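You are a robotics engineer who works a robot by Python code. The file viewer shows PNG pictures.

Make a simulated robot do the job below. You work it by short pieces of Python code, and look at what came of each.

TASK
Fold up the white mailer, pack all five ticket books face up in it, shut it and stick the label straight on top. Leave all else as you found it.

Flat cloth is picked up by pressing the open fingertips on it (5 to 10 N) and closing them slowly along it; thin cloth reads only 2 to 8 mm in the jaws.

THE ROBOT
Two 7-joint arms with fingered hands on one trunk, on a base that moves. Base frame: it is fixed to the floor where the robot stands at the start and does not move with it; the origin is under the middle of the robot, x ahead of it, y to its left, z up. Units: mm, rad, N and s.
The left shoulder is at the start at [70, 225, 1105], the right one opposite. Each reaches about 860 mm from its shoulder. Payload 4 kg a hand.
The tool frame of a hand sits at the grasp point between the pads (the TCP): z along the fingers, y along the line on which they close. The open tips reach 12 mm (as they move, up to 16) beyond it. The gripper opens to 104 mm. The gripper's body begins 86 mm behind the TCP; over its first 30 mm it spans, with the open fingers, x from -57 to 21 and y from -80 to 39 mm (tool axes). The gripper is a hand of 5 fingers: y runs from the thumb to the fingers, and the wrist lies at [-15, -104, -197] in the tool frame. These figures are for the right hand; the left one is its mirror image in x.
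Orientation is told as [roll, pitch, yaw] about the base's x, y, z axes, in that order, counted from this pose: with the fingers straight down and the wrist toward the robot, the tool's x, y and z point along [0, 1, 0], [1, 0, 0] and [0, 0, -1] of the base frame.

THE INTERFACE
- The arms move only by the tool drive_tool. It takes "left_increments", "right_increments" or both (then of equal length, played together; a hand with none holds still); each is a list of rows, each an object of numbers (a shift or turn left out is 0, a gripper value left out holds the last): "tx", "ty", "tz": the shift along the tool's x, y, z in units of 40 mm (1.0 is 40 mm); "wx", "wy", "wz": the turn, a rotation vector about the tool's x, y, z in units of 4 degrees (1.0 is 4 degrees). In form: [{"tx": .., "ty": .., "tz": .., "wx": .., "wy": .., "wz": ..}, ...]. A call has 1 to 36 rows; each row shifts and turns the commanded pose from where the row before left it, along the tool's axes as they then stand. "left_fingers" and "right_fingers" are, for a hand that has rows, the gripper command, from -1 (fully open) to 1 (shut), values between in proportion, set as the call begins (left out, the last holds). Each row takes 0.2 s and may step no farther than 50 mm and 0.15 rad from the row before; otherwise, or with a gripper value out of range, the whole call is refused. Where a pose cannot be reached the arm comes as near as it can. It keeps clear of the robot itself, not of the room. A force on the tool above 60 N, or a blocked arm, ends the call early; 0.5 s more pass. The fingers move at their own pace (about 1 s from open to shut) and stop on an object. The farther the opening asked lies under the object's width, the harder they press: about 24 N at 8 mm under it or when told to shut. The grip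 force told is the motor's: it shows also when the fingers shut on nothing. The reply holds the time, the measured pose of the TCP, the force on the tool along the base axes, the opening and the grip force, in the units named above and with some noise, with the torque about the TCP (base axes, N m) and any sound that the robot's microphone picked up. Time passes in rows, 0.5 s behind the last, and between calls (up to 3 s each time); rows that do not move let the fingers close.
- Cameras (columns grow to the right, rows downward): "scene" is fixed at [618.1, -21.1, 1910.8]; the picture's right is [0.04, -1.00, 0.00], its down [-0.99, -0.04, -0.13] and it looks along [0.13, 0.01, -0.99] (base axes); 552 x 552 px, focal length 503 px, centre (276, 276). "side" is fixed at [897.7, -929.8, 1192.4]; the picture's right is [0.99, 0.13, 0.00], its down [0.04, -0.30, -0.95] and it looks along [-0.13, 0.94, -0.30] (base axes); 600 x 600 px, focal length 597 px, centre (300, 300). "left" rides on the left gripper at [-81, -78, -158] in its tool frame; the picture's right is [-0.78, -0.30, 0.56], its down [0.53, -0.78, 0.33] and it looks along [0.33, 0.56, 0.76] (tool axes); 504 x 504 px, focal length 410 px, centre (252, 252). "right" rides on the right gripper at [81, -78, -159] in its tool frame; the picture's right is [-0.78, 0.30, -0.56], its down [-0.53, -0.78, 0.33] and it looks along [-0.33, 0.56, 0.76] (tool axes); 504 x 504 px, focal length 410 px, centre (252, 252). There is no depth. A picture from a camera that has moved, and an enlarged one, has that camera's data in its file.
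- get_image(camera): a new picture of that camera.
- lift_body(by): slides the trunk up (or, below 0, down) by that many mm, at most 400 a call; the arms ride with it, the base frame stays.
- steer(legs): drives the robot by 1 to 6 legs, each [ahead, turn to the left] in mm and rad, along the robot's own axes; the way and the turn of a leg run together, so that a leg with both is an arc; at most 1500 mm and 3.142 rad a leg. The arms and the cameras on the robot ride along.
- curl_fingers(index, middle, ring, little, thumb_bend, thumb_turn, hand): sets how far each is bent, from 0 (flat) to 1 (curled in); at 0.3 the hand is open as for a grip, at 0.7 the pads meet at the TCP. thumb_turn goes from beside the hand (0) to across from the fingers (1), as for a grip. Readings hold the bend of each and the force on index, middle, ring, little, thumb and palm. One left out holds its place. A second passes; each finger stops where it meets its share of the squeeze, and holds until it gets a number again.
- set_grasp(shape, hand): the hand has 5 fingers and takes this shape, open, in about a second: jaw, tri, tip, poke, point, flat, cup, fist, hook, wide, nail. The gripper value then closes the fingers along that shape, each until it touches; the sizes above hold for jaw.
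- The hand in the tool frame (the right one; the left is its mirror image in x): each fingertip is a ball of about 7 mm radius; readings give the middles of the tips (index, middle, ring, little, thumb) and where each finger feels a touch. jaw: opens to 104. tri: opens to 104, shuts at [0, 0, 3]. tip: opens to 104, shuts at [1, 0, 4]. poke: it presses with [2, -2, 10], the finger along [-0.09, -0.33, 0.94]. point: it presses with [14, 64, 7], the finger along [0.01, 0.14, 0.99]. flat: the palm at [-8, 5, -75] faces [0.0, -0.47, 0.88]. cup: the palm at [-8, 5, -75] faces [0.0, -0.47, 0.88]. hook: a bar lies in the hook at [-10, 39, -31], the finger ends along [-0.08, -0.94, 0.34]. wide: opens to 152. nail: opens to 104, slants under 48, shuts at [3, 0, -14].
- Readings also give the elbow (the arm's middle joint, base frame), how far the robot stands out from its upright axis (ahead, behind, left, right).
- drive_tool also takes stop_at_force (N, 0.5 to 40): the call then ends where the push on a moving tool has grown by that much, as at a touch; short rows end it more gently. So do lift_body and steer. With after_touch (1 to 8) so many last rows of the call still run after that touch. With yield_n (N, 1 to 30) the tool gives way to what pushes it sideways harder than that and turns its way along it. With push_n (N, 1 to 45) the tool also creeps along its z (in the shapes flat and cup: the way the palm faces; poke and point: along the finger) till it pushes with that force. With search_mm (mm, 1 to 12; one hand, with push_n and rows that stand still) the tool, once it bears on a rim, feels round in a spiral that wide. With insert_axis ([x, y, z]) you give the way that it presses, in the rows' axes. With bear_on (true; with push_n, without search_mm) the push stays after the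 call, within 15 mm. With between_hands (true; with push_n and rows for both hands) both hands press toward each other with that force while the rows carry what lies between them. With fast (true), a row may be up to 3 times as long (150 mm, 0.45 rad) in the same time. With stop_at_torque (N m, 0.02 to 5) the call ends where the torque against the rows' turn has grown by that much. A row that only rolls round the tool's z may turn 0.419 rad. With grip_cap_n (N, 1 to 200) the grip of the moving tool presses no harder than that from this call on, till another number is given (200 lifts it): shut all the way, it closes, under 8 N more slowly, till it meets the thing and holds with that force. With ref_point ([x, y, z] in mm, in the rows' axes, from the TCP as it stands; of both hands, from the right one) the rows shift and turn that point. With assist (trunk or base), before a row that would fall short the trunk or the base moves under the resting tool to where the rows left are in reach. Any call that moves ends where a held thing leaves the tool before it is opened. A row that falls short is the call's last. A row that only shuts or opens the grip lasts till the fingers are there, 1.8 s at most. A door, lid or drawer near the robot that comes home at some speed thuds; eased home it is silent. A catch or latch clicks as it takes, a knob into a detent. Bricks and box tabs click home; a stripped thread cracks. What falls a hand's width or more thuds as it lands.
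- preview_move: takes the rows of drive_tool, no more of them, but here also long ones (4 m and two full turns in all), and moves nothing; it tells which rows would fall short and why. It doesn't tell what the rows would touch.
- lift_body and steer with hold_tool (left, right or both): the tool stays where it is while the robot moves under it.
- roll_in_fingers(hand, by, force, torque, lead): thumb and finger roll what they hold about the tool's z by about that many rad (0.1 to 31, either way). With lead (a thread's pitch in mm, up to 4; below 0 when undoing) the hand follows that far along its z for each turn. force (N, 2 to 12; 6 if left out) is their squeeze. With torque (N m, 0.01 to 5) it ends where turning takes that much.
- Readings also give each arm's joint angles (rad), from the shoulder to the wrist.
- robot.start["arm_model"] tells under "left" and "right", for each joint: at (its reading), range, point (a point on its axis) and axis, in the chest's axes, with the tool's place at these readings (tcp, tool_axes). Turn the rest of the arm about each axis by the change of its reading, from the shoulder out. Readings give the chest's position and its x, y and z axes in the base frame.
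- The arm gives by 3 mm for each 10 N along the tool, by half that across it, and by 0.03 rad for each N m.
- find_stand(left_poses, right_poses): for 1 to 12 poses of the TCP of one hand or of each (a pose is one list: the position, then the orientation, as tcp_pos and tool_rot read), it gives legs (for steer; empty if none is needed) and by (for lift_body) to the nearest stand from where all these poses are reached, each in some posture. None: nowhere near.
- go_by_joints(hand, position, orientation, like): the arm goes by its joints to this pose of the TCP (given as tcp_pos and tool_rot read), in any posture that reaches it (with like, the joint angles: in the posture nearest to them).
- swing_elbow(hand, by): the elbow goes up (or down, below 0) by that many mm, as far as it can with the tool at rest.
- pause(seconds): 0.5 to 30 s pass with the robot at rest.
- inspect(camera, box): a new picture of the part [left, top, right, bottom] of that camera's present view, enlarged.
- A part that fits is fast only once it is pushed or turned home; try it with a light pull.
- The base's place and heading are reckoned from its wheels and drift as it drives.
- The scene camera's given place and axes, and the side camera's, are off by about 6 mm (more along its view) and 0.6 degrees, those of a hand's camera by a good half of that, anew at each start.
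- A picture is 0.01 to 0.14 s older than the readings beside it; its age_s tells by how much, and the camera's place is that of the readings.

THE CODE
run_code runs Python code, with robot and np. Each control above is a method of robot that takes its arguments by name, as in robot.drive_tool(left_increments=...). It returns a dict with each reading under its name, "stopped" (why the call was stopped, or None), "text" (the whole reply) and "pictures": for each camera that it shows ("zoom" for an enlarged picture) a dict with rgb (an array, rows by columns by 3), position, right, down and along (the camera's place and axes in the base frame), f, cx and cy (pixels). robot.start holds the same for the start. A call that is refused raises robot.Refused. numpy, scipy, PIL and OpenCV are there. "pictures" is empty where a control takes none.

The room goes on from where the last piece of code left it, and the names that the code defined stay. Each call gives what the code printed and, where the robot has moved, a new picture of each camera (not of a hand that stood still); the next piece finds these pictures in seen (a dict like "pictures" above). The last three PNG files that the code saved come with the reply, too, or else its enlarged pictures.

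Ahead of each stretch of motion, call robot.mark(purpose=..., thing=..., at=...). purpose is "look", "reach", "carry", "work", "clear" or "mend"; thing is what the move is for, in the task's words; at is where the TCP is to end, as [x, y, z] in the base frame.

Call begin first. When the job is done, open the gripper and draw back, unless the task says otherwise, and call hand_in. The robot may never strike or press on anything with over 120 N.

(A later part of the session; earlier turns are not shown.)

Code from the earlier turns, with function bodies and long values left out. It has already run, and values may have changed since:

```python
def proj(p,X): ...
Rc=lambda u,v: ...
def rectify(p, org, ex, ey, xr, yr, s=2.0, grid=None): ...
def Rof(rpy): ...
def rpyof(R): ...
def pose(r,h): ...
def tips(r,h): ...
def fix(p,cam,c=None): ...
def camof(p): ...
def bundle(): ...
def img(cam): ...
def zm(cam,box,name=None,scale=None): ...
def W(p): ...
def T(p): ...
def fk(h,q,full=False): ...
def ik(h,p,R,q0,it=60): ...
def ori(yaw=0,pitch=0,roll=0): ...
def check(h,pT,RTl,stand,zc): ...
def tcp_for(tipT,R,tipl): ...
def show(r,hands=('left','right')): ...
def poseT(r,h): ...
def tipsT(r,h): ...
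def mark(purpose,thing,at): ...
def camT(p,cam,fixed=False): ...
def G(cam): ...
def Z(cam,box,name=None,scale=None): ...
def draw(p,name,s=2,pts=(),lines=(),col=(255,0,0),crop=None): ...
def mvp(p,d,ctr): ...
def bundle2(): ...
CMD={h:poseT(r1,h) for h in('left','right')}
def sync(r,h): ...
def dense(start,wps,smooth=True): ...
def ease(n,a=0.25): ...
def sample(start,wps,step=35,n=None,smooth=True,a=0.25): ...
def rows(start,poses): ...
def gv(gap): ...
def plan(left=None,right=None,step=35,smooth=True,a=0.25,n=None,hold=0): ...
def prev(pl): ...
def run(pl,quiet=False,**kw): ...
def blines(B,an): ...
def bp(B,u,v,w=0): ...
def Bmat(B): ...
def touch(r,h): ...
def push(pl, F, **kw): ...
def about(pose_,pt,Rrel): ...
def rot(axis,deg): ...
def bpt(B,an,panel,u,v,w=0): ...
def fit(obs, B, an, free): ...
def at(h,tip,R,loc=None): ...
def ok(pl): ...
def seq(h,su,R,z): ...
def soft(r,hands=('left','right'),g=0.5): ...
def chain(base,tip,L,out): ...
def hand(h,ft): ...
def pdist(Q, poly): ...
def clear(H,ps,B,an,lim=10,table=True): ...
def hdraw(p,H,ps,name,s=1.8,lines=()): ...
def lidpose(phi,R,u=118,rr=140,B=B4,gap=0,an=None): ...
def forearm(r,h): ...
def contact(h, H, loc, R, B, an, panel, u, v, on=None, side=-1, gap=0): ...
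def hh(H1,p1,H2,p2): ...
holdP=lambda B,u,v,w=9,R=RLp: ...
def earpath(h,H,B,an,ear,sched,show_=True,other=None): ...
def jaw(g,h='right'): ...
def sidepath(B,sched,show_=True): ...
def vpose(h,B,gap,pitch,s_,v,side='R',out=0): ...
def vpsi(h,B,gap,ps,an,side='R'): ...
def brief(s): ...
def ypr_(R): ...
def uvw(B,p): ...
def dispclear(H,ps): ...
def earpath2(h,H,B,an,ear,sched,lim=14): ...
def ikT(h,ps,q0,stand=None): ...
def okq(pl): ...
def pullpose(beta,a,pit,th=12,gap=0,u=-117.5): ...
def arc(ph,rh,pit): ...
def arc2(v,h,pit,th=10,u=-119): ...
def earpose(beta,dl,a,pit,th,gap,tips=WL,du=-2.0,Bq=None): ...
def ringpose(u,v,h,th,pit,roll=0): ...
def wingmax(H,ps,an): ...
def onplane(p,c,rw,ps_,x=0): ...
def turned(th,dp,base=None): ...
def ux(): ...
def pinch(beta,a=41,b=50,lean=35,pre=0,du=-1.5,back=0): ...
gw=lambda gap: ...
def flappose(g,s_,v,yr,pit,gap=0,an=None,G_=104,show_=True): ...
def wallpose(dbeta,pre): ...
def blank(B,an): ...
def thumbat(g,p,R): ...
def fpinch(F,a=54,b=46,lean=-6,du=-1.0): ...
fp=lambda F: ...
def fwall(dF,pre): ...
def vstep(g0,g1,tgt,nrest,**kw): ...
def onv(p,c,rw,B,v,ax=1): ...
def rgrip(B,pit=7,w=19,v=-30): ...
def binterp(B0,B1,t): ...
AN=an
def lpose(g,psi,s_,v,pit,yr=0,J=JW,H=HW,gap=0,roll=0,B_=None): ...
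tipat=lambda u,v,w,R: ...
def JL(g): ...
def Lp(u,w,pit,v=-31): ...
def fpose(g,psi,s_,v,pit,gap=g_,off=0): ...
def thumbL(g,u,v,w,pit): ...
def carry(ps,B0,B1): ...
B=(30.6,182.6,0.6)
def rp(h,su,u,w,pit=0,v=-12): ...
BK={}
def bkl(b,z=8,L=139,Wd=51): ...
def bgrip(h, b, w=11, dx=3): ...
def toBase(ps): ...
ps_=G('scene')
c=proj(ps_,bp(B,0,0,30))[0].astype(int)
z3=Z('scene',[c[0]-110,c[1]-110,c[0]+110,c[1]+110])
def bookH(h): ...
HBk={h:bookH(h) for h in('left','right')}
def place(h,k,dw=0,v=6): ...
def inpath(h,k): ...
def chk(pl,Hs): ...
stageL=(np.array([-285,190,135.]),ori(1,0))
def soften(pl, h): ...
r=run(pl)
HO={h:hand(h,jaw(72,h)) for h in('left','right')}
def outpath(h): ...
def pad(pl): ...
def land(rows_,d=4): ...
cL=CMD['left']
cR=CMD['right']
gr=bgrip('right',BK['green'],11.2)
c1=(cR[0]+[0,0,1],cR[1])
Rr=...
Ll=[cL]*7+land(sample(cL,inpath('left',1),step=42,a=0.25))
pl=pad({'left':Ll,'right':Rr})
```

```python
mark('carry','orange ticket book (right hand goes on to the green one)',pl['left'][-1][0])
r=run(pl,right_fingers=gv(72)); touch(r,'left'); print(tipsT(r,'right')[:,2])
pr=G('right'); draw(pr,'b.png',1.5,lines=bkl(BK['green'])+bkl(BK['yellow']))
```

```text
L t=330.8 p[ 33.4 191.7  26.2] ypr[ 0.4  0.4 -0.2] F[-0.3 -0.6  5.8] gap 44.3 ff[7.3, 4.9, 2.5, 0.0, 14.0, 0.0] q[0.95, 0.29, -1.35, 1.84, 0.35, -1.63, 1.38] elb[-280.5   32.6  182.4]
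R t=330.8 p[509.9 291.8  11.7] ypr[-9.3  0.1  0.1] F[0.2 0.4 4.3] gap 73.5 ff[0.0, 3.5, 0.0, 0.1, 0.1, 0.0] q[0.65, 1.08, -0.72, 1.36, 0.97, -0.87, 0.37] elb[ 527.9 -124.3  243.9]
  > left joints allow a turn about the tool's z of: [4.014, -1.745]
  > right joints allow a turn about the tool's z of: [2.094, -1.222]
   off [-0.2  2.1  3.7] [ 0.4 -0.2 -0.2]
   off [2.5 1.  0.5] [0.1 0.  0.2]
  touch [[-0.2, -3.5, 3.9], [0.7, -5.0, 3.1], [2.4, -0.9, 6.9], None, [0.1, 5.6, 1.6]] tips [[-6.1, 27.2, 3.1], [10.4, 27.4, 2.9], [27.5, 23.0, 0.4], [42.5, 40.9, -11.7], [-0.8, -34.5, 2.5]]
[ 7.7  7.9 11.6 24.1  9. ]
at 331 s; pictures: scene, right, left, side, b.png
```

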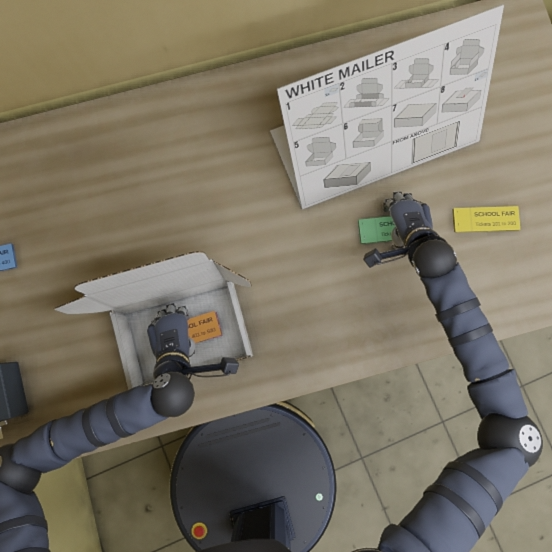

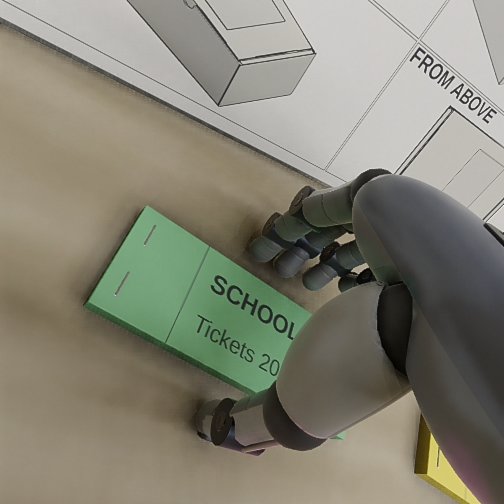

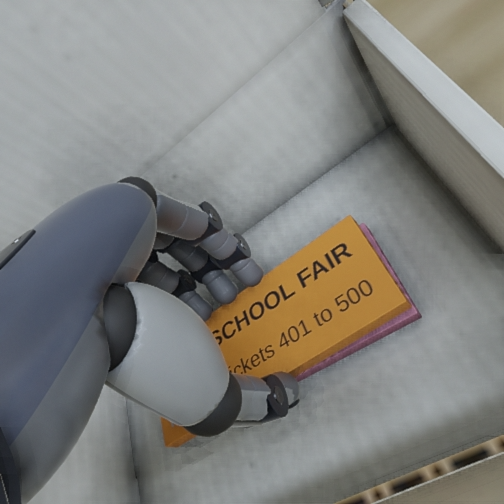

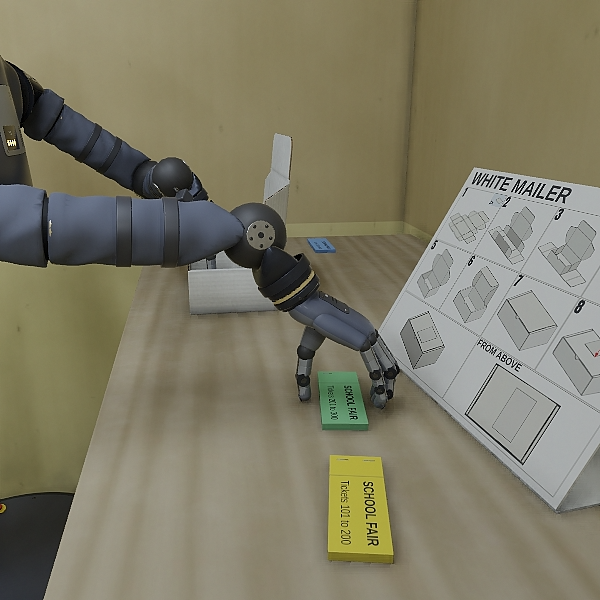

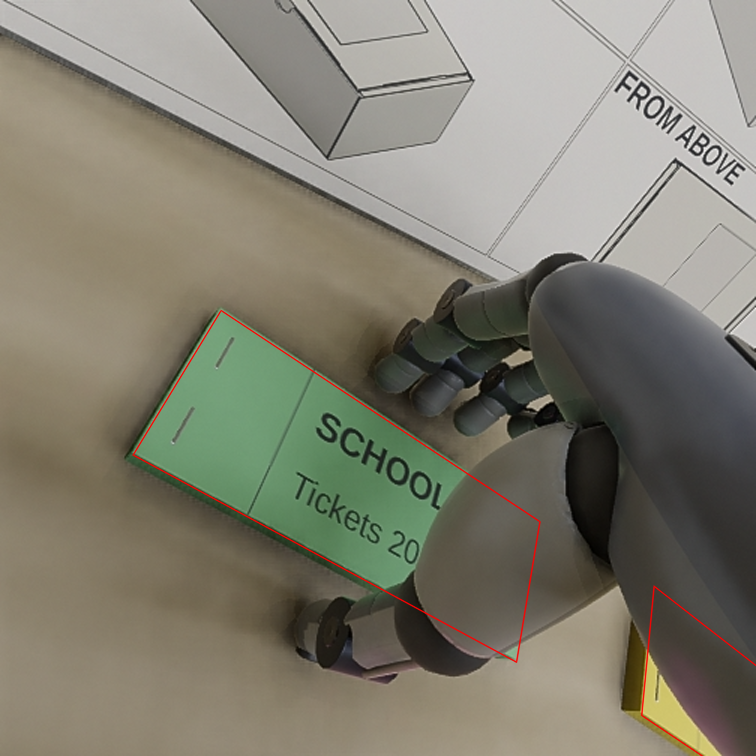

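```python
cL=CMD['left']; cR=CMD['right']
gl=bgrip('left',BK['blue'],11.8)
c1=(cL[0]+[0,0,2],cL[1])
op=outpath('left'); op[-1]=(bp(B,-200,-38,124),op[-1][1])
Lall=[c1,c1]+land(sample(c1,op+[(np.array([-275,215,134.]),ori(0,0)),(np.array([-335,360,115.]),ori(-1,0)),(gl[0]+[1,-4,45],gl[1]),gl],step=46,a=0.2))
Rall=[(cR[0]+[0,0,1.2],cR[1])]*9
Rall+=land(sample(Rall[-1],[(cR[0]+[-2,-2,30],cR[1]),(np.array([430,225,100.]),ori(-5,0))]+inpath('right',2),step=44,a=0.2))
Rall[-1]=place('right',2,1.5); Rall[-2]=place('right',2,6)
pl=pad({'left':Lall,'right':Rall}); chk(pl,{'left':HO['left'],'right':HBk['right']})
if ok(pl):
    pA={h:v[:9] for h,v in pl.items()}; pB={h:v[9:] for h,v in pl.items()}
    mark('reach','green and blue ticket books',gl[0])
    r=run(pA,left_fingers=gv(72),right_fingers=1,grip_cap_n=15); touch(r,'right'); print(r['right_gripper_force'])
```

```text
('l', [34.0, 190.0, 24.0], [(8.9, 'B', 'M1'), (10.8, 'bot', 'T3')], 305) ('r', [507.0, 291.0, 12.0], [(-0.1, 'table', 'book')], '') 244
('l', [34.0, 190.0, 24.0], [(8.9, 'B', 'M1'), (10.8, 'bot', 'T3')], 305) ('r', [507.0, 291.0, 12.0], [(-0.1, 'table', 'book')], '') 244
('l', [34.0, 190.0, 41.0], [(10.2, 'B', 'M1'), (10.3, 'lid', 'M1')], 306) ('r', [507.0, 291.0, 12.0], [(-0.1, 'table', 'book')], '') 245
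('l', [34.0, 190.0, 66.0], [(12.7, 'lid', 'M1'), (13.6, 'B', 'M2')], 309) ('r', [507.0, 291.0, 12.0], [(-0.1, 'table', 'book')], '') 248
('l', [26.0, 180.0, 99.0], [], 306) ('r', [507.0, 291.0, 12.0], [(-0.1, 'table', 'book')], '') 266
('l', [-2.0, 160.0, 112.0], [], 280) ('r', [507.0, 291.0, 12.0], [(-0.1, 'table', 'book')], '') 302
('l', [-42.0, 144.0, 116.0], [], 240) ('r', [507.0, 291.0, 12.0], [(-0.1, 'table', 'book')], '') 345
('l', [-83.0, 142.0, 119.0], [], 201) ('r', [507.0, 291.0, 12.0], [(-0.1, 'table', 'book')], '') 383
('l', [-125.0, 142.0, 122.0], [], 160) ('r', [507.0, 291.0, 12.0], [(-0.1, 'table', 'book')], '') 421
('l', [-164.0, 142.0, 124.0], [], 122) ('r', [507.0, 290.0, 28.0], [(15.7, 'table', 'book')], '') 453
('l', [-202.0, 151.0, 127.0], [], 89) ('r', [503.0, 287.0, 48.0], [], '') 480
('l', [-238.0, 176.0, 131.0], [], 61) ('r', [486.0, 271.0, 71.0], [], '') 487
('l', [-268.0, 206.0, 134.0], [], 48) ('r', [456.0, 244.0, 90.0], [], '') 479
('l', [-289.0, 237.0, 133.0], [], 43) ('r', [425.0, 222.0, 101.0], [], '') 469
('l', [-307.0, 274.0, 130.0], [], 28) ('r', [395.0, 202.0, 108.0], [], '') 461
('l', [-322.0, 314.0, 124.0], [], 43) ('r', [361.0, 180.0, 113.0], [], '') 456
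('l', [-333.0, 353.0, 117.0], [], 70) ('r', [326.0, 161.0, 118.0], [], '') 454
('l', [-342.0, 392.0, 104.0], [], 104) ('r', [289.0, 147.0, 121.0], [], '') 454
('l', [-349.0, 430.0, 79.0], [], 136) ('r', [253.0, 140.0, 122.0], [], '') 456
('l', [-352.0, 445.0, 53.0], [], 141) ('r', [216.0, 140.0, 122.0], [], '') 439
('l', [-352.0, 448.0, 29.0], [], 127) ('r', [177.0, 141.0, 121.0], [], '') 401
('l', [-352.0, 448.0, 16.0], [(5.1, 'table', 'T3')], 119) ('r', [139.0, 143.0, 120.0], [], '') 365
('l', [-352.0, 448.0, 12.0], [(1.1, 'table', 'T3')], 116) ('r', [99.0, 148.0, 119.0], [], '') 330
('l', [-352.0, 448.0, 12.0], [(1.1, 'table', 'T3')], 116) ('r', [60.0, 160.0, 114.0], [], '') 291
('l', [-352.0, 448.0, 12.0], [(1.1, 'table', 'T3')], 116) ('r', [35.0, 177.0, 102.0], [], '') 266
('l', [-352.0, 448.0, 12.0], [(1.1, 'table', 'T3')], 116) ('r', [28.0, 190.0, 70.0], [], '') 265
('l', [-352.0, 448.0, 12.0], [(1.1, 'table', 'T3')], 116) ('r', [28.0, 190.0, 46.0], [], '') 271
('l', [-352.0, 448.0, 12.0], [(1.1, 'table', 'T3')], 116) ('r', [28.0, 190.0, 36.0], [(15.5, 'B', 'M1')], '') 270
('l', [-352.0, 448.0, 12.0], [(1.1, 'table', 'T3')], 116) ('r', [28.0, 190.0, 32.0], [(15.1, 'B', 'M1')], '') 270
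29 rows ok
L t=333.1 p[-124.8  143.   122.8] ypr[ 0.3  0.1 -0.3] F[-0.2  0.6 -0.3] gap 74.8 ff[0.1, 0.0, 0.0, 0.1, 0.0, 0.1] q[0.95, 0.79, -1.08, 2.35, 0.62, -1.71, 1.26] elb[-428.1  -26.7  233.3]
R t=333.1 p[507.5 292.2  13.2] ypr[-9.3  0.2  0.1] F[-0.1 -1.1  2.8] gap 44.4 ff[12.9, 4.8, 1.8, 0.1, 15.9, 0.0] q[0.65, 1.07, -0.72, 1.36, 0.97, -0.87, 0.37] elb[ 527.  -125.2  243.9]
  > left joints allow a turn about the tool's z of: [4.363, -1.396]
  > right joints allow a turn about the tool's z of: [2.094, -1.222]
   off [-0.2  1.1  1.3] [ 0.1 -0.3 -0.3]
   off [0.1 1.4 0.8] [0.2 0.  0.2]
  touch [[0.3, -2.8, 2.5], [0.0, -5.2, -0.2], [-0.3, -3.9, 3.3], None, [-2.3, 4.8, -0.2]] tips [[6.5, 28.6, 3.8], [-10.7, 29.0, 4.3], [-26.7, 27.7, -0.1], [-42.9, 24.9, -12.6], [1.8, -32.8, 3.2]]
14.8
at 333 s; pictures: scene, right, left, side
```

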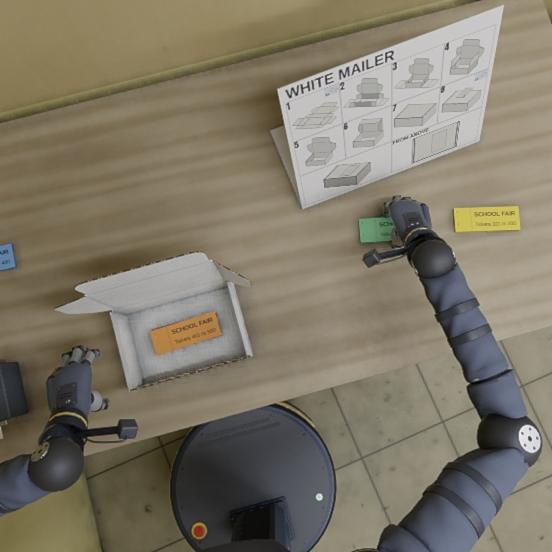

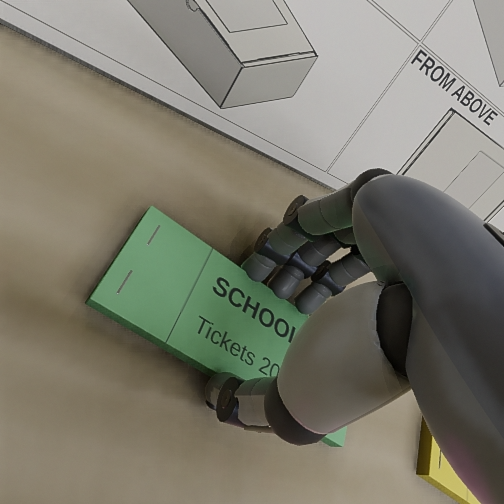

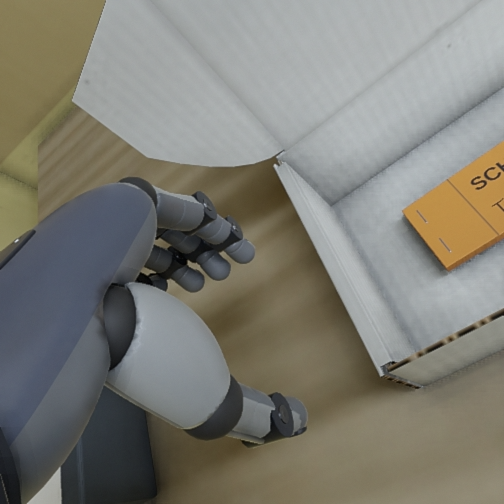

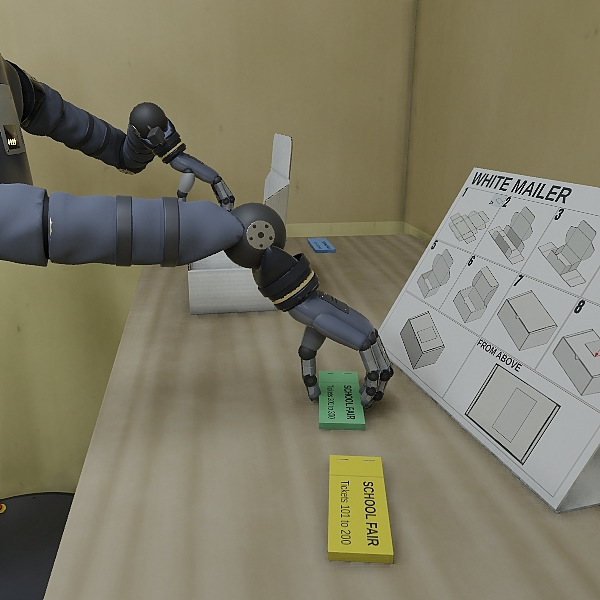

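```python
mark('carry','green ticket book (left hand goes on to the blue one)',pB['right'][-1][0])
r=run(pB); touch(r,'right'); print(tipsT(r,'left')[:,2])
pl_=G('left'); draw(pl_,'b.png',1.5,lines=bkl(BK['blue']))
```

```text
L t=337.6 p[-353.4  448.1   12.3] ypr[-2.3  0.  -0.1] F[-0.1  0.8  1.4] gap 64.4 ff[0.0, 0.1, 0.1, 0.0, 1.6, 0.0] q[1.12, 0.5, -0.93, 0.6, 1.05, -0.82, -0.05] elb[-349.3   41.4  251.2]
R t=337.6 p[ 27.9 189.3  33.2] ypr[ 0.4  0.2 -0.2] F[ 0.2 -1.1  4.7] gap 43.4 ff[8.1, 4.8, 4.1, 0.0, 15.0, 0.0] q[0.81, 0.33, -1.18, 1.91, 0.28, -1.66, 1.21] elb[335.7  -2.9 156.2]
  > left joints allow a turn about the tool's z of: [0.175, -1.047]
  > right joints allow a turn about the tool's z of: [0.524, -4.014]
   off [-0.9 -0.1  0.5] [-0.  -0.1  0. ]
   off [ 0.4 -0.2  1.2] [ 0.2 -0.2 -0.2]
  touch [[-0.6, -3.8, 0.0], [-0.1, -5.8, -0.5], [0.6, -2.7, 2.9], None, [0.0, 5.2, 0.9]] tips [[6.5, 28.6, 3.8], [-10.7, 29.0, 4.3], [-26.9, 27.1, 0.0], [-42.9, 24.9, -12.6], [-0.2, -32.9, 2.9]]
[ 7.6  8.4 11.9 24.9  9.5]
at 338 s; pictures: scene, right, left, side, b.png
```

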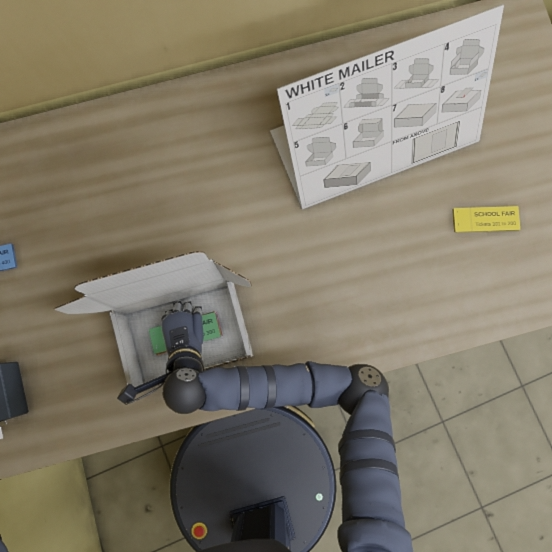

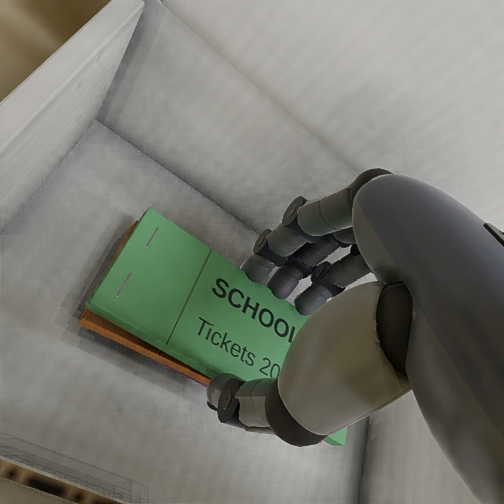

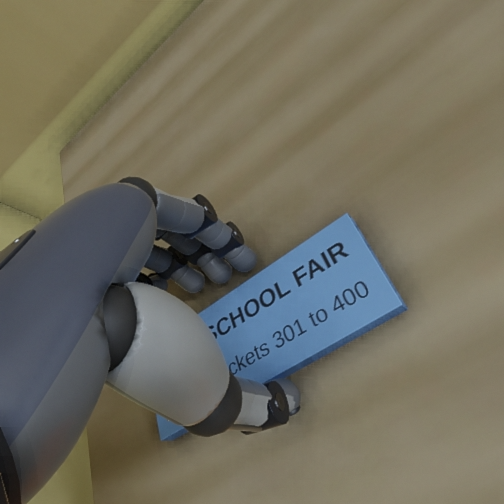

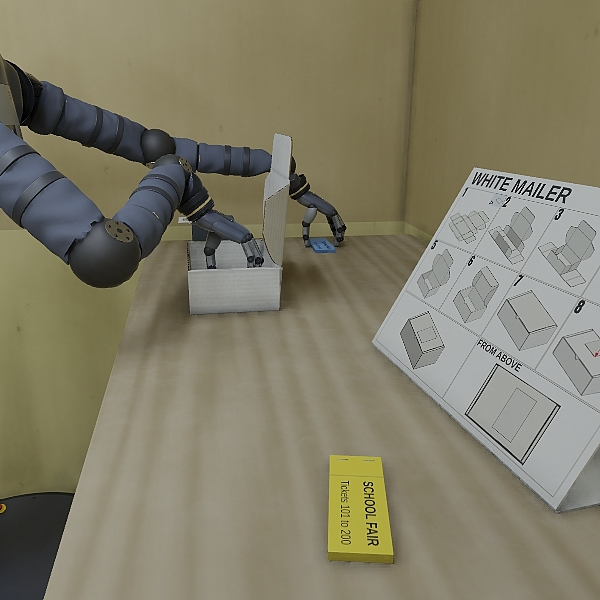

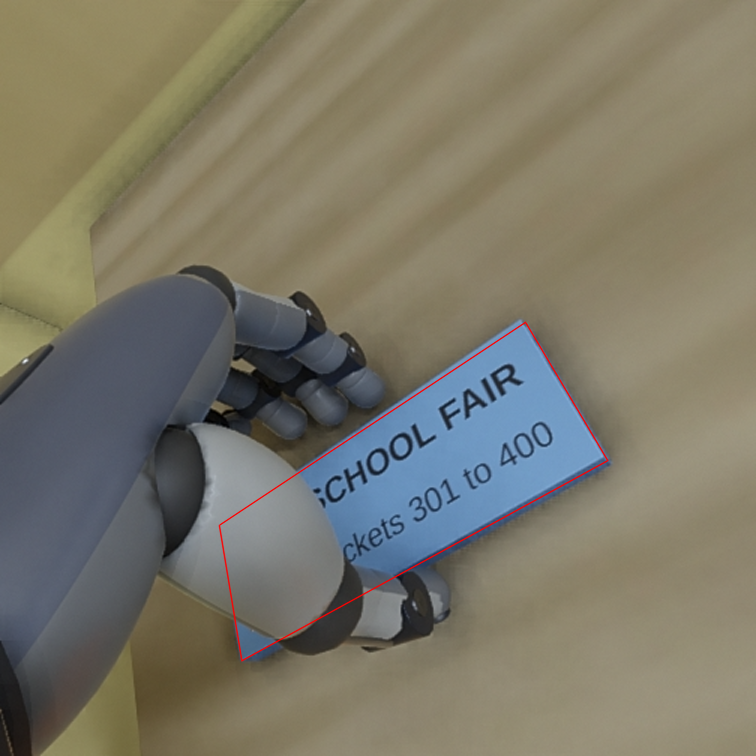

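```python
touch(r,'left')
cL=CMD['left']; cR=CMD['right']
gr=bgrip('right',BK['yellow'],11.8)
c1=(cR[0]+[0,0,1.5],cR[1])
Rall=[c1,c1]+land(sample(c1,outpath('right')+[(np.array([480,185,110.]),ori(-6,0)),(np.array([660,240,75.]),ori(-12,0)),(gr[0]+[-4,-2,35],gr[1]),gr],step=48,a=0.15))
Lall=[(cL[0]+[0,0,0.6],cL[1])]*9
ip=inpath('left',3); ip[0]=(bp(B,-200,-42,126),ip[0][1])
Lall+=land(sample(Lall[-1],[(cL[0]+[1,-4,35],cL[1]),(np.array([-330,355,122.]),ori(-1,0)),(np.array([-275,215,136.]),ori(0,0))]+ip,step=46,a=0.18))
Lall[-1]=place('left',3,2); Lall[-2]=place('left',3,6.5)
pl=pad({'left':Lall,'right':Rall}); chk(pl,{'left':HBk['left'],'right':HO['right']})
if ok(pl):
    pA={h:v[:9] for h,v in pl.items()}; pB={h:v[9:] for h,v in pl.items()}
    mark('reach','blue and yellow ticket books',gr[0])
    r=run(pA,right_fingers=gv(74),left_fingers=1,grip_cap_n=15); touch(r,'left'); print(r['left_gripper_force'])
```

```text
touch [None, None, None, None, [-3.9, -4.4, 8.2]] tips [[-5.9, 38.9, 4.7], [11.3, 40.6, 3.9], [28.4, 44.3, 0.3], [42.1, 45.0, -12.7], [-0.2, -36.7, 2.8]]
('l', [-352.0, 448.0, 12.0], [(-0.1, 'table', 'book')], 116) ('r', [28.0, 190.0, 34.0], [(9.6, 'B', 'M1'), (11.4, 'lid', 'M1')], '') 270
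('l', [-352.0, 448.0, 12.0], [(-0.1, 'table', 'book')], 116) ('r', [28.0, 190.0, 34.0], [(9.6, 'B', 'M1'), (11.4, 'lid', 'M1')], '') 270
('l', [-352.0, 448.0, 12.0], [(-0.1, 'table', 'book')], 116) ('r', [28.0, 190.0, 53.0], [(11.4, 'lid', 'M1'), (12.0, 'B', 'M2')], '') 272
('l', [-352.0, 448.0, 12.0], [(-0.1, 'table', 'book')], 116) ('r', [29.0, 188.0, 84.0], [(16.0, 'lid', 'M1')], '') 279
('l', [-352.0, 448.0, 12.0], [(-0.1, 'table', 'book')], 116) ('r', [54.0, 166.0, 110.0], [], '') 307
('l', [-352.0, 448.0, 12.0], [(-0.1, 'table', 'book')], 116) ('r', [96.0, 149.0, 117.0], [], '') 352
('l', [-352.0, 448.0, 12.0], [(-0.1, 'table', 'book')], 116) ('r', [140.0, 143.0, 118.0], [], '') 392
('l', [-352.0, 448.0, 12.0], [(-0.1, 'table', 'book')], 116) ('r', [185.0, 143.0, 118.0], [], '') 424
('l', [-352.0, 448.0, 12.0], [(-0.1, 'table', 'book')], 116) ('r', [229.0, 143.0, 118.0], [], '') 458
('l', [-352.0, 447.0, 30.0], [], 127) ('r', [273.0, 144.0, 118.0], [], '') 487
('l', [-351.0, 441.0, 55.0], [], 140) ('r', [317.0, 149.0, 117.0], [], '') 511
('l', [-345.0, 417.0, 88.0], [], 131) ('r', [361.0, 157.0, 116.0], [], '') 524
('l', [-336.0, 379.0, 113.0], [], 103) ('r', [404.0, 167.0, 114.0], [], '') 533
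('l', [-326.0, 342.0, 124.0], [], 73) ('r', [447.0, 177.0, 112.0], [], '') 548
('l', [-314.0, 302.0, 130.0], [], 47) ('r', [490.0, 187.0, 109.0], [], '') 565
('l', [-299.0, 261.0, 134.0], [], 25) ('r', [533.0, 199.0, 105.0], [], '') 584
('l', [-281.0, 224.0, 136.0], [], 23) ('r', [575.0, 212.0, 98.0], [], '') 605
('l', [-257.0, 193.0, 135.0], [], 23) ('r', [617.0, 226.0, 88.0], [], '') 623
('l', [-224.0, 162.0, 132.0], [], 39) ('r', [656.0, 239.0, 76.0], [], '') 633
('l', [-187.0, 141.0, 128.0], [], 72) ('r', [698.0, 252.0, 57.0], [], '') 643
('l', [-148.0, 139.0, 125.0], [], 109) ('r', [709.0, 256.0, 32.0], [], '') 620
('l', [-106.0, 140.0, 123.0], [], 151) ('r', [710.0, 257.0, 16.0], [(5.1, 'table', 'T3')], '') 583
('l', [-65.0, 142.0, 120.0], [], 192) ('r', [710.0, 257.0, 12.0], [(1.1, 'table', 'T3')], '') 542
('l', [-21.0, 151.0, 116.0], [], 236) ('r', [710.0, 257.0, 12.0], [(1.1, 'table', 'T3')], '') 498
('l', [16.0, 167.0, 110.0], [], 273) ('r', [710.0, 257.0, 12.0], [(1.1, 'table', 'T3')], '') 457
('l', [33.0, 188.0, 83.0], [], 289) ('r', [710.0, 257.0, 12.0], [(1.1, 'table', 'T3')], '') 432
('l', [34.0, 190.0, 56.0], [], 290) ('r', [710.0, 257.0, 12.0], [(1.1, 'table', 'T3')], '') 428
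('l', [34.0, 190.0, 45.0], [], 290) ('r', [710.0, 257.0, 12.0], [(1.1, 'table', 'T3')], '') 428
('l', [34.0, 190.0, 40.0], [(15.8, 'B', 'M1')], 290) ('r', [710.0, 257.0, 12.0], [(1.1, 'table', 'T3')], '') 427
29 rows ok
L t=339.9 p[-353.1  448.4   12.2] ypr[-2.3  0.  -0.1] F[ 0.9 -1.   1.8] gap 46.3 ff[10.2, 3.5, 1.3, 0.0, 13.7, 0.0] q[1.12, 0.5, -0.93, 0.6, 1.05, -0.82, -0.05] elb[-349.3   41.4  251.2]
R t=339.9 p[229.4 143.1 119.2] ypr[ 0.6 -0.2  0.1] F[ 0.3 -0.7 -0.4] gap 76.0 ff[0.0, 0.1, 0.1, 0.0, 0.1, 0.0] q[0.69, 0.99, -0.78, 2.37, 0.68, -1.57, 1.04] elb[ 510.9 -106.8  225.5]
  > left joints allow a turn about the tool's z of: [0.175, -1.047]
  > right joints allow a turn about the tool's z of: [1.571, -4.189]
   off [-0.6  0.2 -0.2] [-0.  -0.1  0. ]
   off [0.2 0.2 1.2] [-0.2  0.1 -0. ]
  touch [[-0.5, -3.4, 0.9], [0.5, -6.7, 0.5], [-0.8, -5.6, 2.5], None, [-0.8, 5.8, -0.4]] tips [[-6.2, 30.1, 3.6], [10.4, 31.7, 3.4], [27.5, 30.6, 0.7], [41.9, 27.5, -12.2], [-0.9, -32.0, 3.0]]
14.4
at 340 s; pictures: scene, right, left, side
```

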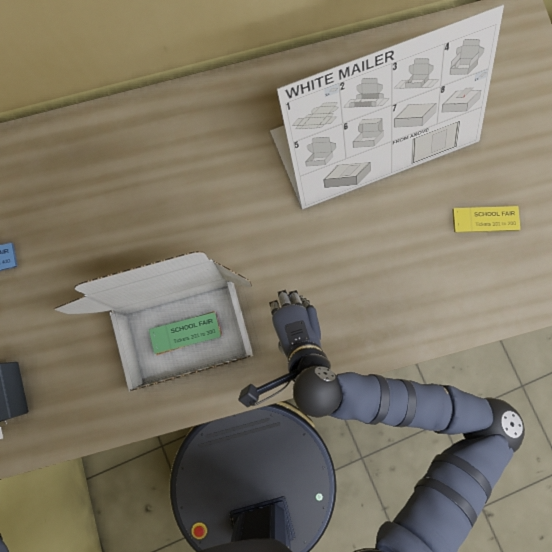

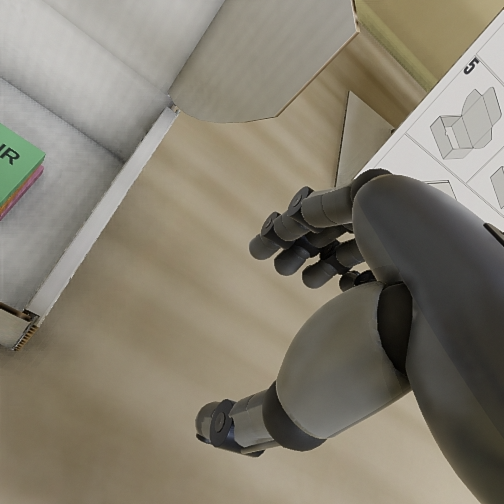

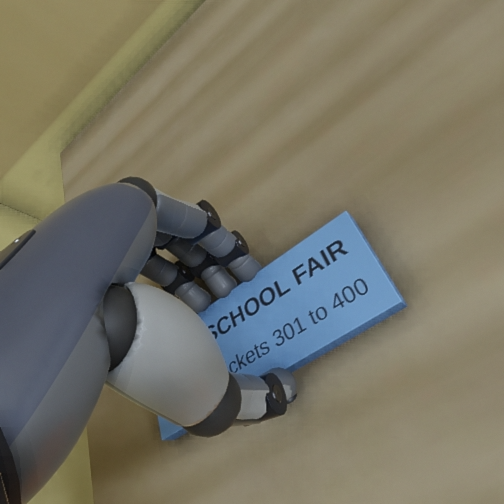

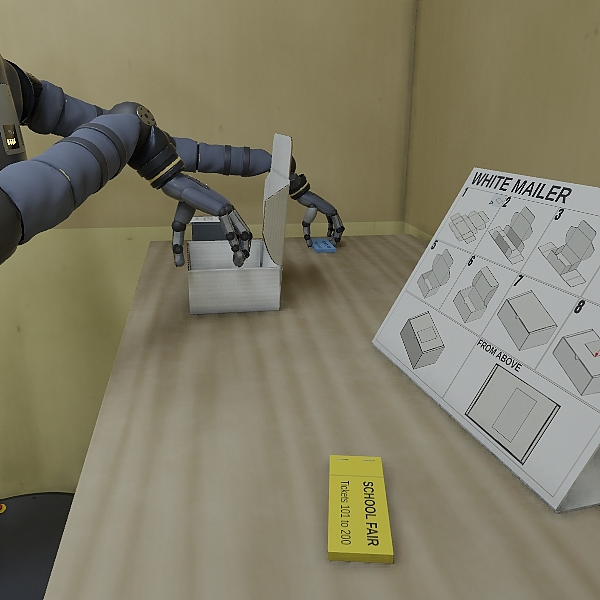

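```python
mark('carry','blue ticket book (right hand goes on to the yellow one)',pB['left'][-1][0])
r=run(pB); touch(r,'left'); touch(r,'right'); print(tipsT(r,'right')[:,2])
pr=G('right'); draw(pr,'b.png',1.5,lines=bkl(BK['yellow']))
```

```text
L t=344.3 p[ 33.9 190.4  41.8] ypr[0.7 0.1 0.2] F[1.4 0.6 2.7] gap 46.1 ff[7.8, 4.4, 2.9, 0.0, 13.5, 0.0] q[0.96, 0.28, -1.33, 1.86, 0.37, -1.67, 1.36] elb[-278.2   31.   187.6]
R t=344.3 p[712.1 258.7  12.9] ypr[-13.    0.3  -0.1] F[0.2 0.3 2.8] gap 76.4 ff[0.0, 3.4, 0.1, 0.0, 0.0, 0.0] q[0.81, 1.02, -0.57, 0.6, 1.39, -0.84, -0.48] elb[518.9 -97.1 257.7]
  > left joints allow a turn about the tool's z of: [4.014, -1.745]
  > right joints allow a turn about the tool's z of: [1.396, -0.175]
   off [0.4 0.8 1.3] [0.1 0.2 0.1]
   off [1.9 1.6 1.1] [ 0.3 -0.2  0.3]
  touch [[-0.2, -3.2, -0.2], [-0.1, -3.3, 1.0], [-0.1, -5.1, 2.6], None, [0.4, 4.6, 0.0]] tips [[-6.2, 30.1, 3.6], [10.1, 29.1, 2.7], [28.7, 29.7, 0.4], [41.9, 27.5, -12.2], [-0.5, -31.1, 2.9]]
  touch [None, [4.0, 1.7, 7.8], None, None, None] tips [[6.0, 43.4, 4.3], [-12.0, 43.8, 4.0], [-26.5, 44.4, -0.6], [-42.3, 45.4, -12.5], [-0.2, -45.4, 3.7]]
[ 8.8  9.2 13.8 25.8  8.9]
at 344 s; pictures: scene, right, left, side, b.png
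```

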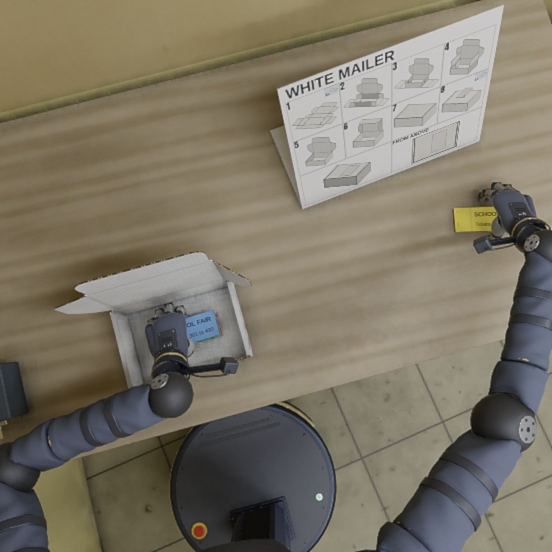

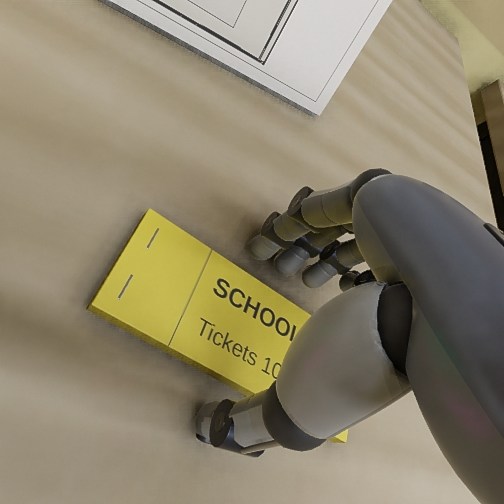

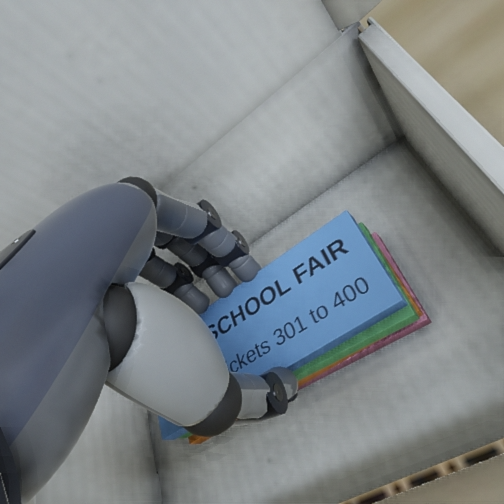

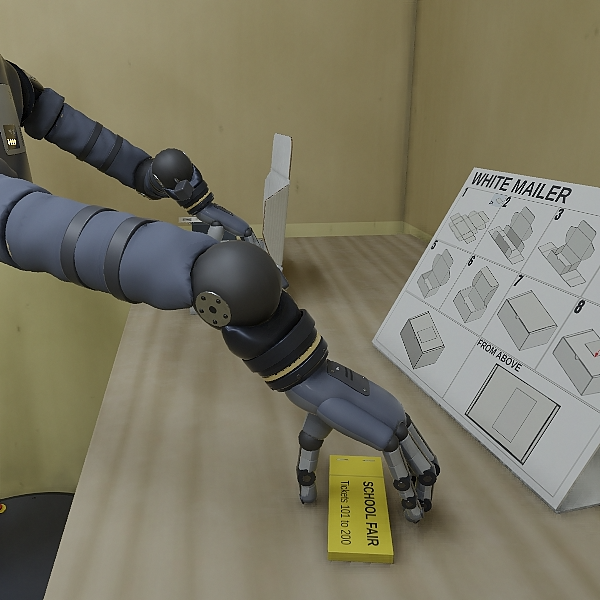

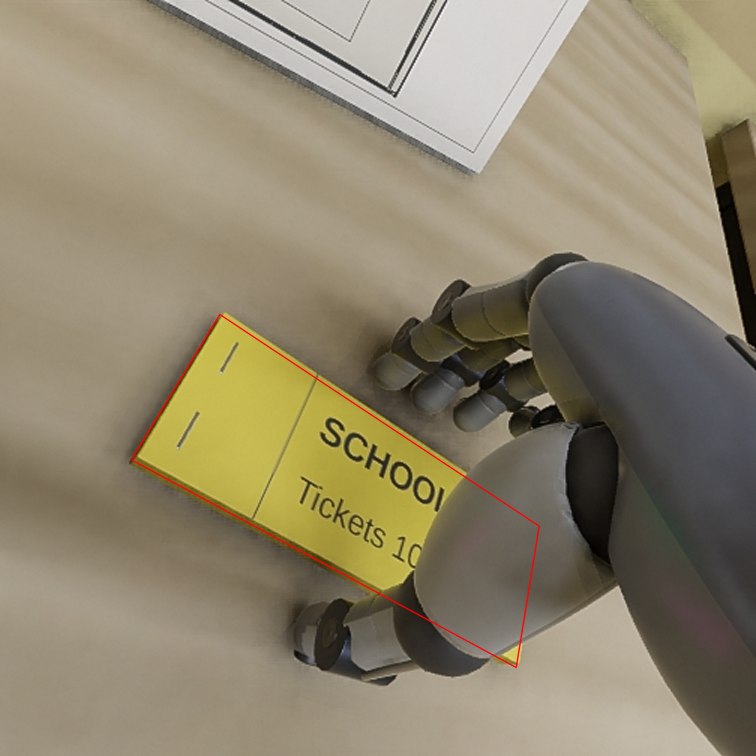

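```python
AN.update(wL=0,tuck=0)
def tpinch(t,pit,a=52,u=-25,lid=None,back=0):
    an=dict(AN,tuck=t); 
    if lid is not None: an['lid']=lid
    R=ori(B[2],pit); p=bpt(B,an,'tuck',u,305.8+a,0); return (p-R[:,2]*(3.5+back),R),an
HC=hand('left',jaw(3,'left')); H60=hand('left',jaw(60,'left'))
q=np.array(r['left_joint angles'])
for t,pit in((0,15),(0,25),(15,30),(30,38),(45,47),(60,56),(75,66),(90,76),(105,86)):
    ps,an=tpinch(t,pit); q,ep,er,mg,el=ikT('left',ps,q); print(t,pit,uvw(B,ps[0]).round(),[c[:3] for c in clear(HC,ps,B,an,25)],round(ep),np.round(q,2).tolist(),el.round())
cL=CMD['left']; c1=(cL[0]+[0,0,1.5],cL[1])
g0,_=tpinch(0,22); pre,_=tpinch(0,22,back=32)
wps=[(bp(B,3,5,85),ori(B[2],0)),(bp(B,-10,10,210),ori(B[2],12)),(bp(B,-22,45,305),ori(B[2],22)),pre,g0]
Ll=[c1,c1]+sample(c1,wps,step=42,a=0.25)
for ps in Ll: print(uvw(B,ps[0]).round(),[c[:3] for c in clear(H60,ps,B,AN,20) if c[1][0]!='e'])
Lall=Ll+[tpinch(t,p)[0] for t,p in((15,30),(30,38),(45,47),(60,55),(75,63),(90,71),(98,79),(105,86))]
ok({'left':Lall})
```

```text
0 15 [-25. 102. 284.] [(-2.2, 'tuck', 'L3')] 0 [1.83, 0.38, -1.62, 1.82, 0.91, -1.46, 1.5] [-313.   69.  447.]
0 25 [-25. 102. 284.] [(-5.5, 'tuck', 'L3')] 0 [1.76, 0.4, -1.61, 1.93, 0.66, -1.52, 1.58] [-317.   73.  425.]
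15 30 [-25.  88. 283.] [(-2.2, 'tuck', 'L3')] 0 [1.73, 0.4, -1.63, 2.02, 0.54, -1.59, 1.64] [-318.   74.  417.]
30 38 [-25.  75. 279.] [(-0.1, 'tuck', 'T3')] 0 [1.56, 0.4, -1.56, 2.11, 0.26, -1.72, 1.6] [-318.   78.  366.]
45 47 [-25.  63. 271.] [(-0.0, 'tuck', 'T3')] 0 [0.62, 0.07, -0.83, 2.18, -0.56, -1.51, 0.7] [-215.  -32.  106.]
60 56 [-25.  53. 261.] [(0.0, 'tuck', 'T3')] 0 [0.46, 0.09, -0.86, 2.19, -0.79, -1.3, 0.77] [-222.  -75.   78.]
75 66 [-25.  46. 249.] [(-0.0, 'tuck', 'T3')] 0 [0.37, 0.16, -0.92, 2.15, -1.05, -1.13, 0.98] [-245. -104.   67.]
90 76 [-25.  43. 235.] [(-0.2, 'tuck', 'T3')] 0 [0.33, 0.22, -0.98, 2.05, -1.35, -1.04, 1.27] [-265. -120.   63.]
105 86 [-25.  44. 221.] [(-0.4, 'tuck', 'T3')] 0 [0.37, 0.28, -1.07, 1.91, -1.62, -1.1, 1.57] [-283. -109.   72.]
[ 3.  7. 42.] [(12.8, 'B', 'M1'), (12.8, 'lid', 'M1'), (17.5, 'F', 'T2')]
[ 3.  7. 42.] [(12.8, 'B', 'M1'), (12.8, 'lid', 'M1'), (17.5, 'F', 'T2')]
[ 3.  6. 58.] [(15.3, 'lid', 'M1'), (17.0, 'B', 'M2')]
[ 3.  5. 87.] [(19.3, 'lid', 'M1')]
[  1.   6. 124.] []
[ -3.   7. 161.] []
[ -8.   9. 198.] []
[-13.  14. 236.] []
[-18.  25. 276.] []
[-22.  43. 304.] []
[-25.  79. 313.] [(16.6, 'tuck', 'M3')]
[-25.  98. 304.] []
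[-25. 102. 284.] []
21 rows ok
at 344 s; pictures: scene, side
```

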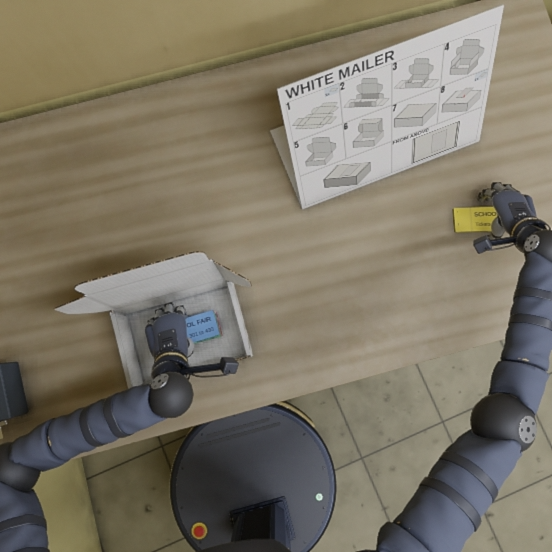

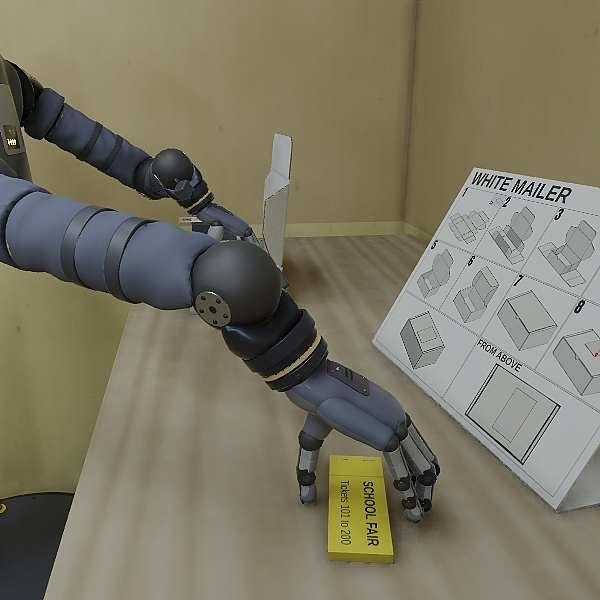

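```python
cR=CMD['right']
pl=pad({'left':Ll,'right':[(cR[0]+[0,0,0.8],cR[1])]})
mark('reach','tuck flap of the lid and yellow ticket book',g0[0])
r=run(pl,left_fingers=gv(64),right_fingers=1,grip_cap_n=15); touch(r,'right'); print(r['right_gripper_force'],r['chest position'])
pl_=G('left'); draw(pl_,'a.png',1.5,lines=blines(B,AN))
```

```text
L t=347.3 p[  4.6 286.7 283.2] ypr[ 0.6 21.7 -0.2] F[ 0.6 -0.1 -0.3] gap 64.0 ff[0.0, 0.0, 0.0, 0.0, 0.0, 0.0] q[1.48, 0.36, -1.28, 1.89, 0.53, -1.67, 1.32] elb[-300.2   82.2  348.8]
R t=347.3 p[711.9 257.1  12.2] ypr[-13.1   0.2  -0.2] F[ 1.6 -0.4  3.1] gap 45.0 ff[10.8, 5.8, 1.8, 0.1, 14.9, 0.0] q[0.83, 1.03, -0.61, 0.59, 1.42, -0.83, -0.49] elb[521.2 -94.9 261.5]
  > left joints allow a turn about the tool's z of: [4.014, -1.745]
  > right joints allow a turn about the tool's z of: [1.396, -0.175]
   off [ 0.1  2.4 -0.6] [-0.3 -0.2 -0. ]
   off [ 1.7  0.  -0.4] [ 0.1 -0.3  0.2]
  touch [[0.3, -3.4, 2.5], [0.2, -4.9, 1.7], [1.1, -3.8, 3.5], None, [-0.5, 5.5, 0.2]] tips [[5.9, 28.0, 3.5], [-10.3, 28.0, 3.3], [-27.7, 26.1, -0.8], [-42.9, 40.2, -12.3], [0.6, -34.1, 2.8]]
14.7 [146.7, 29.9, 1219.4]
at 347 s; pictures: scene, right, left, side, a.png
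```

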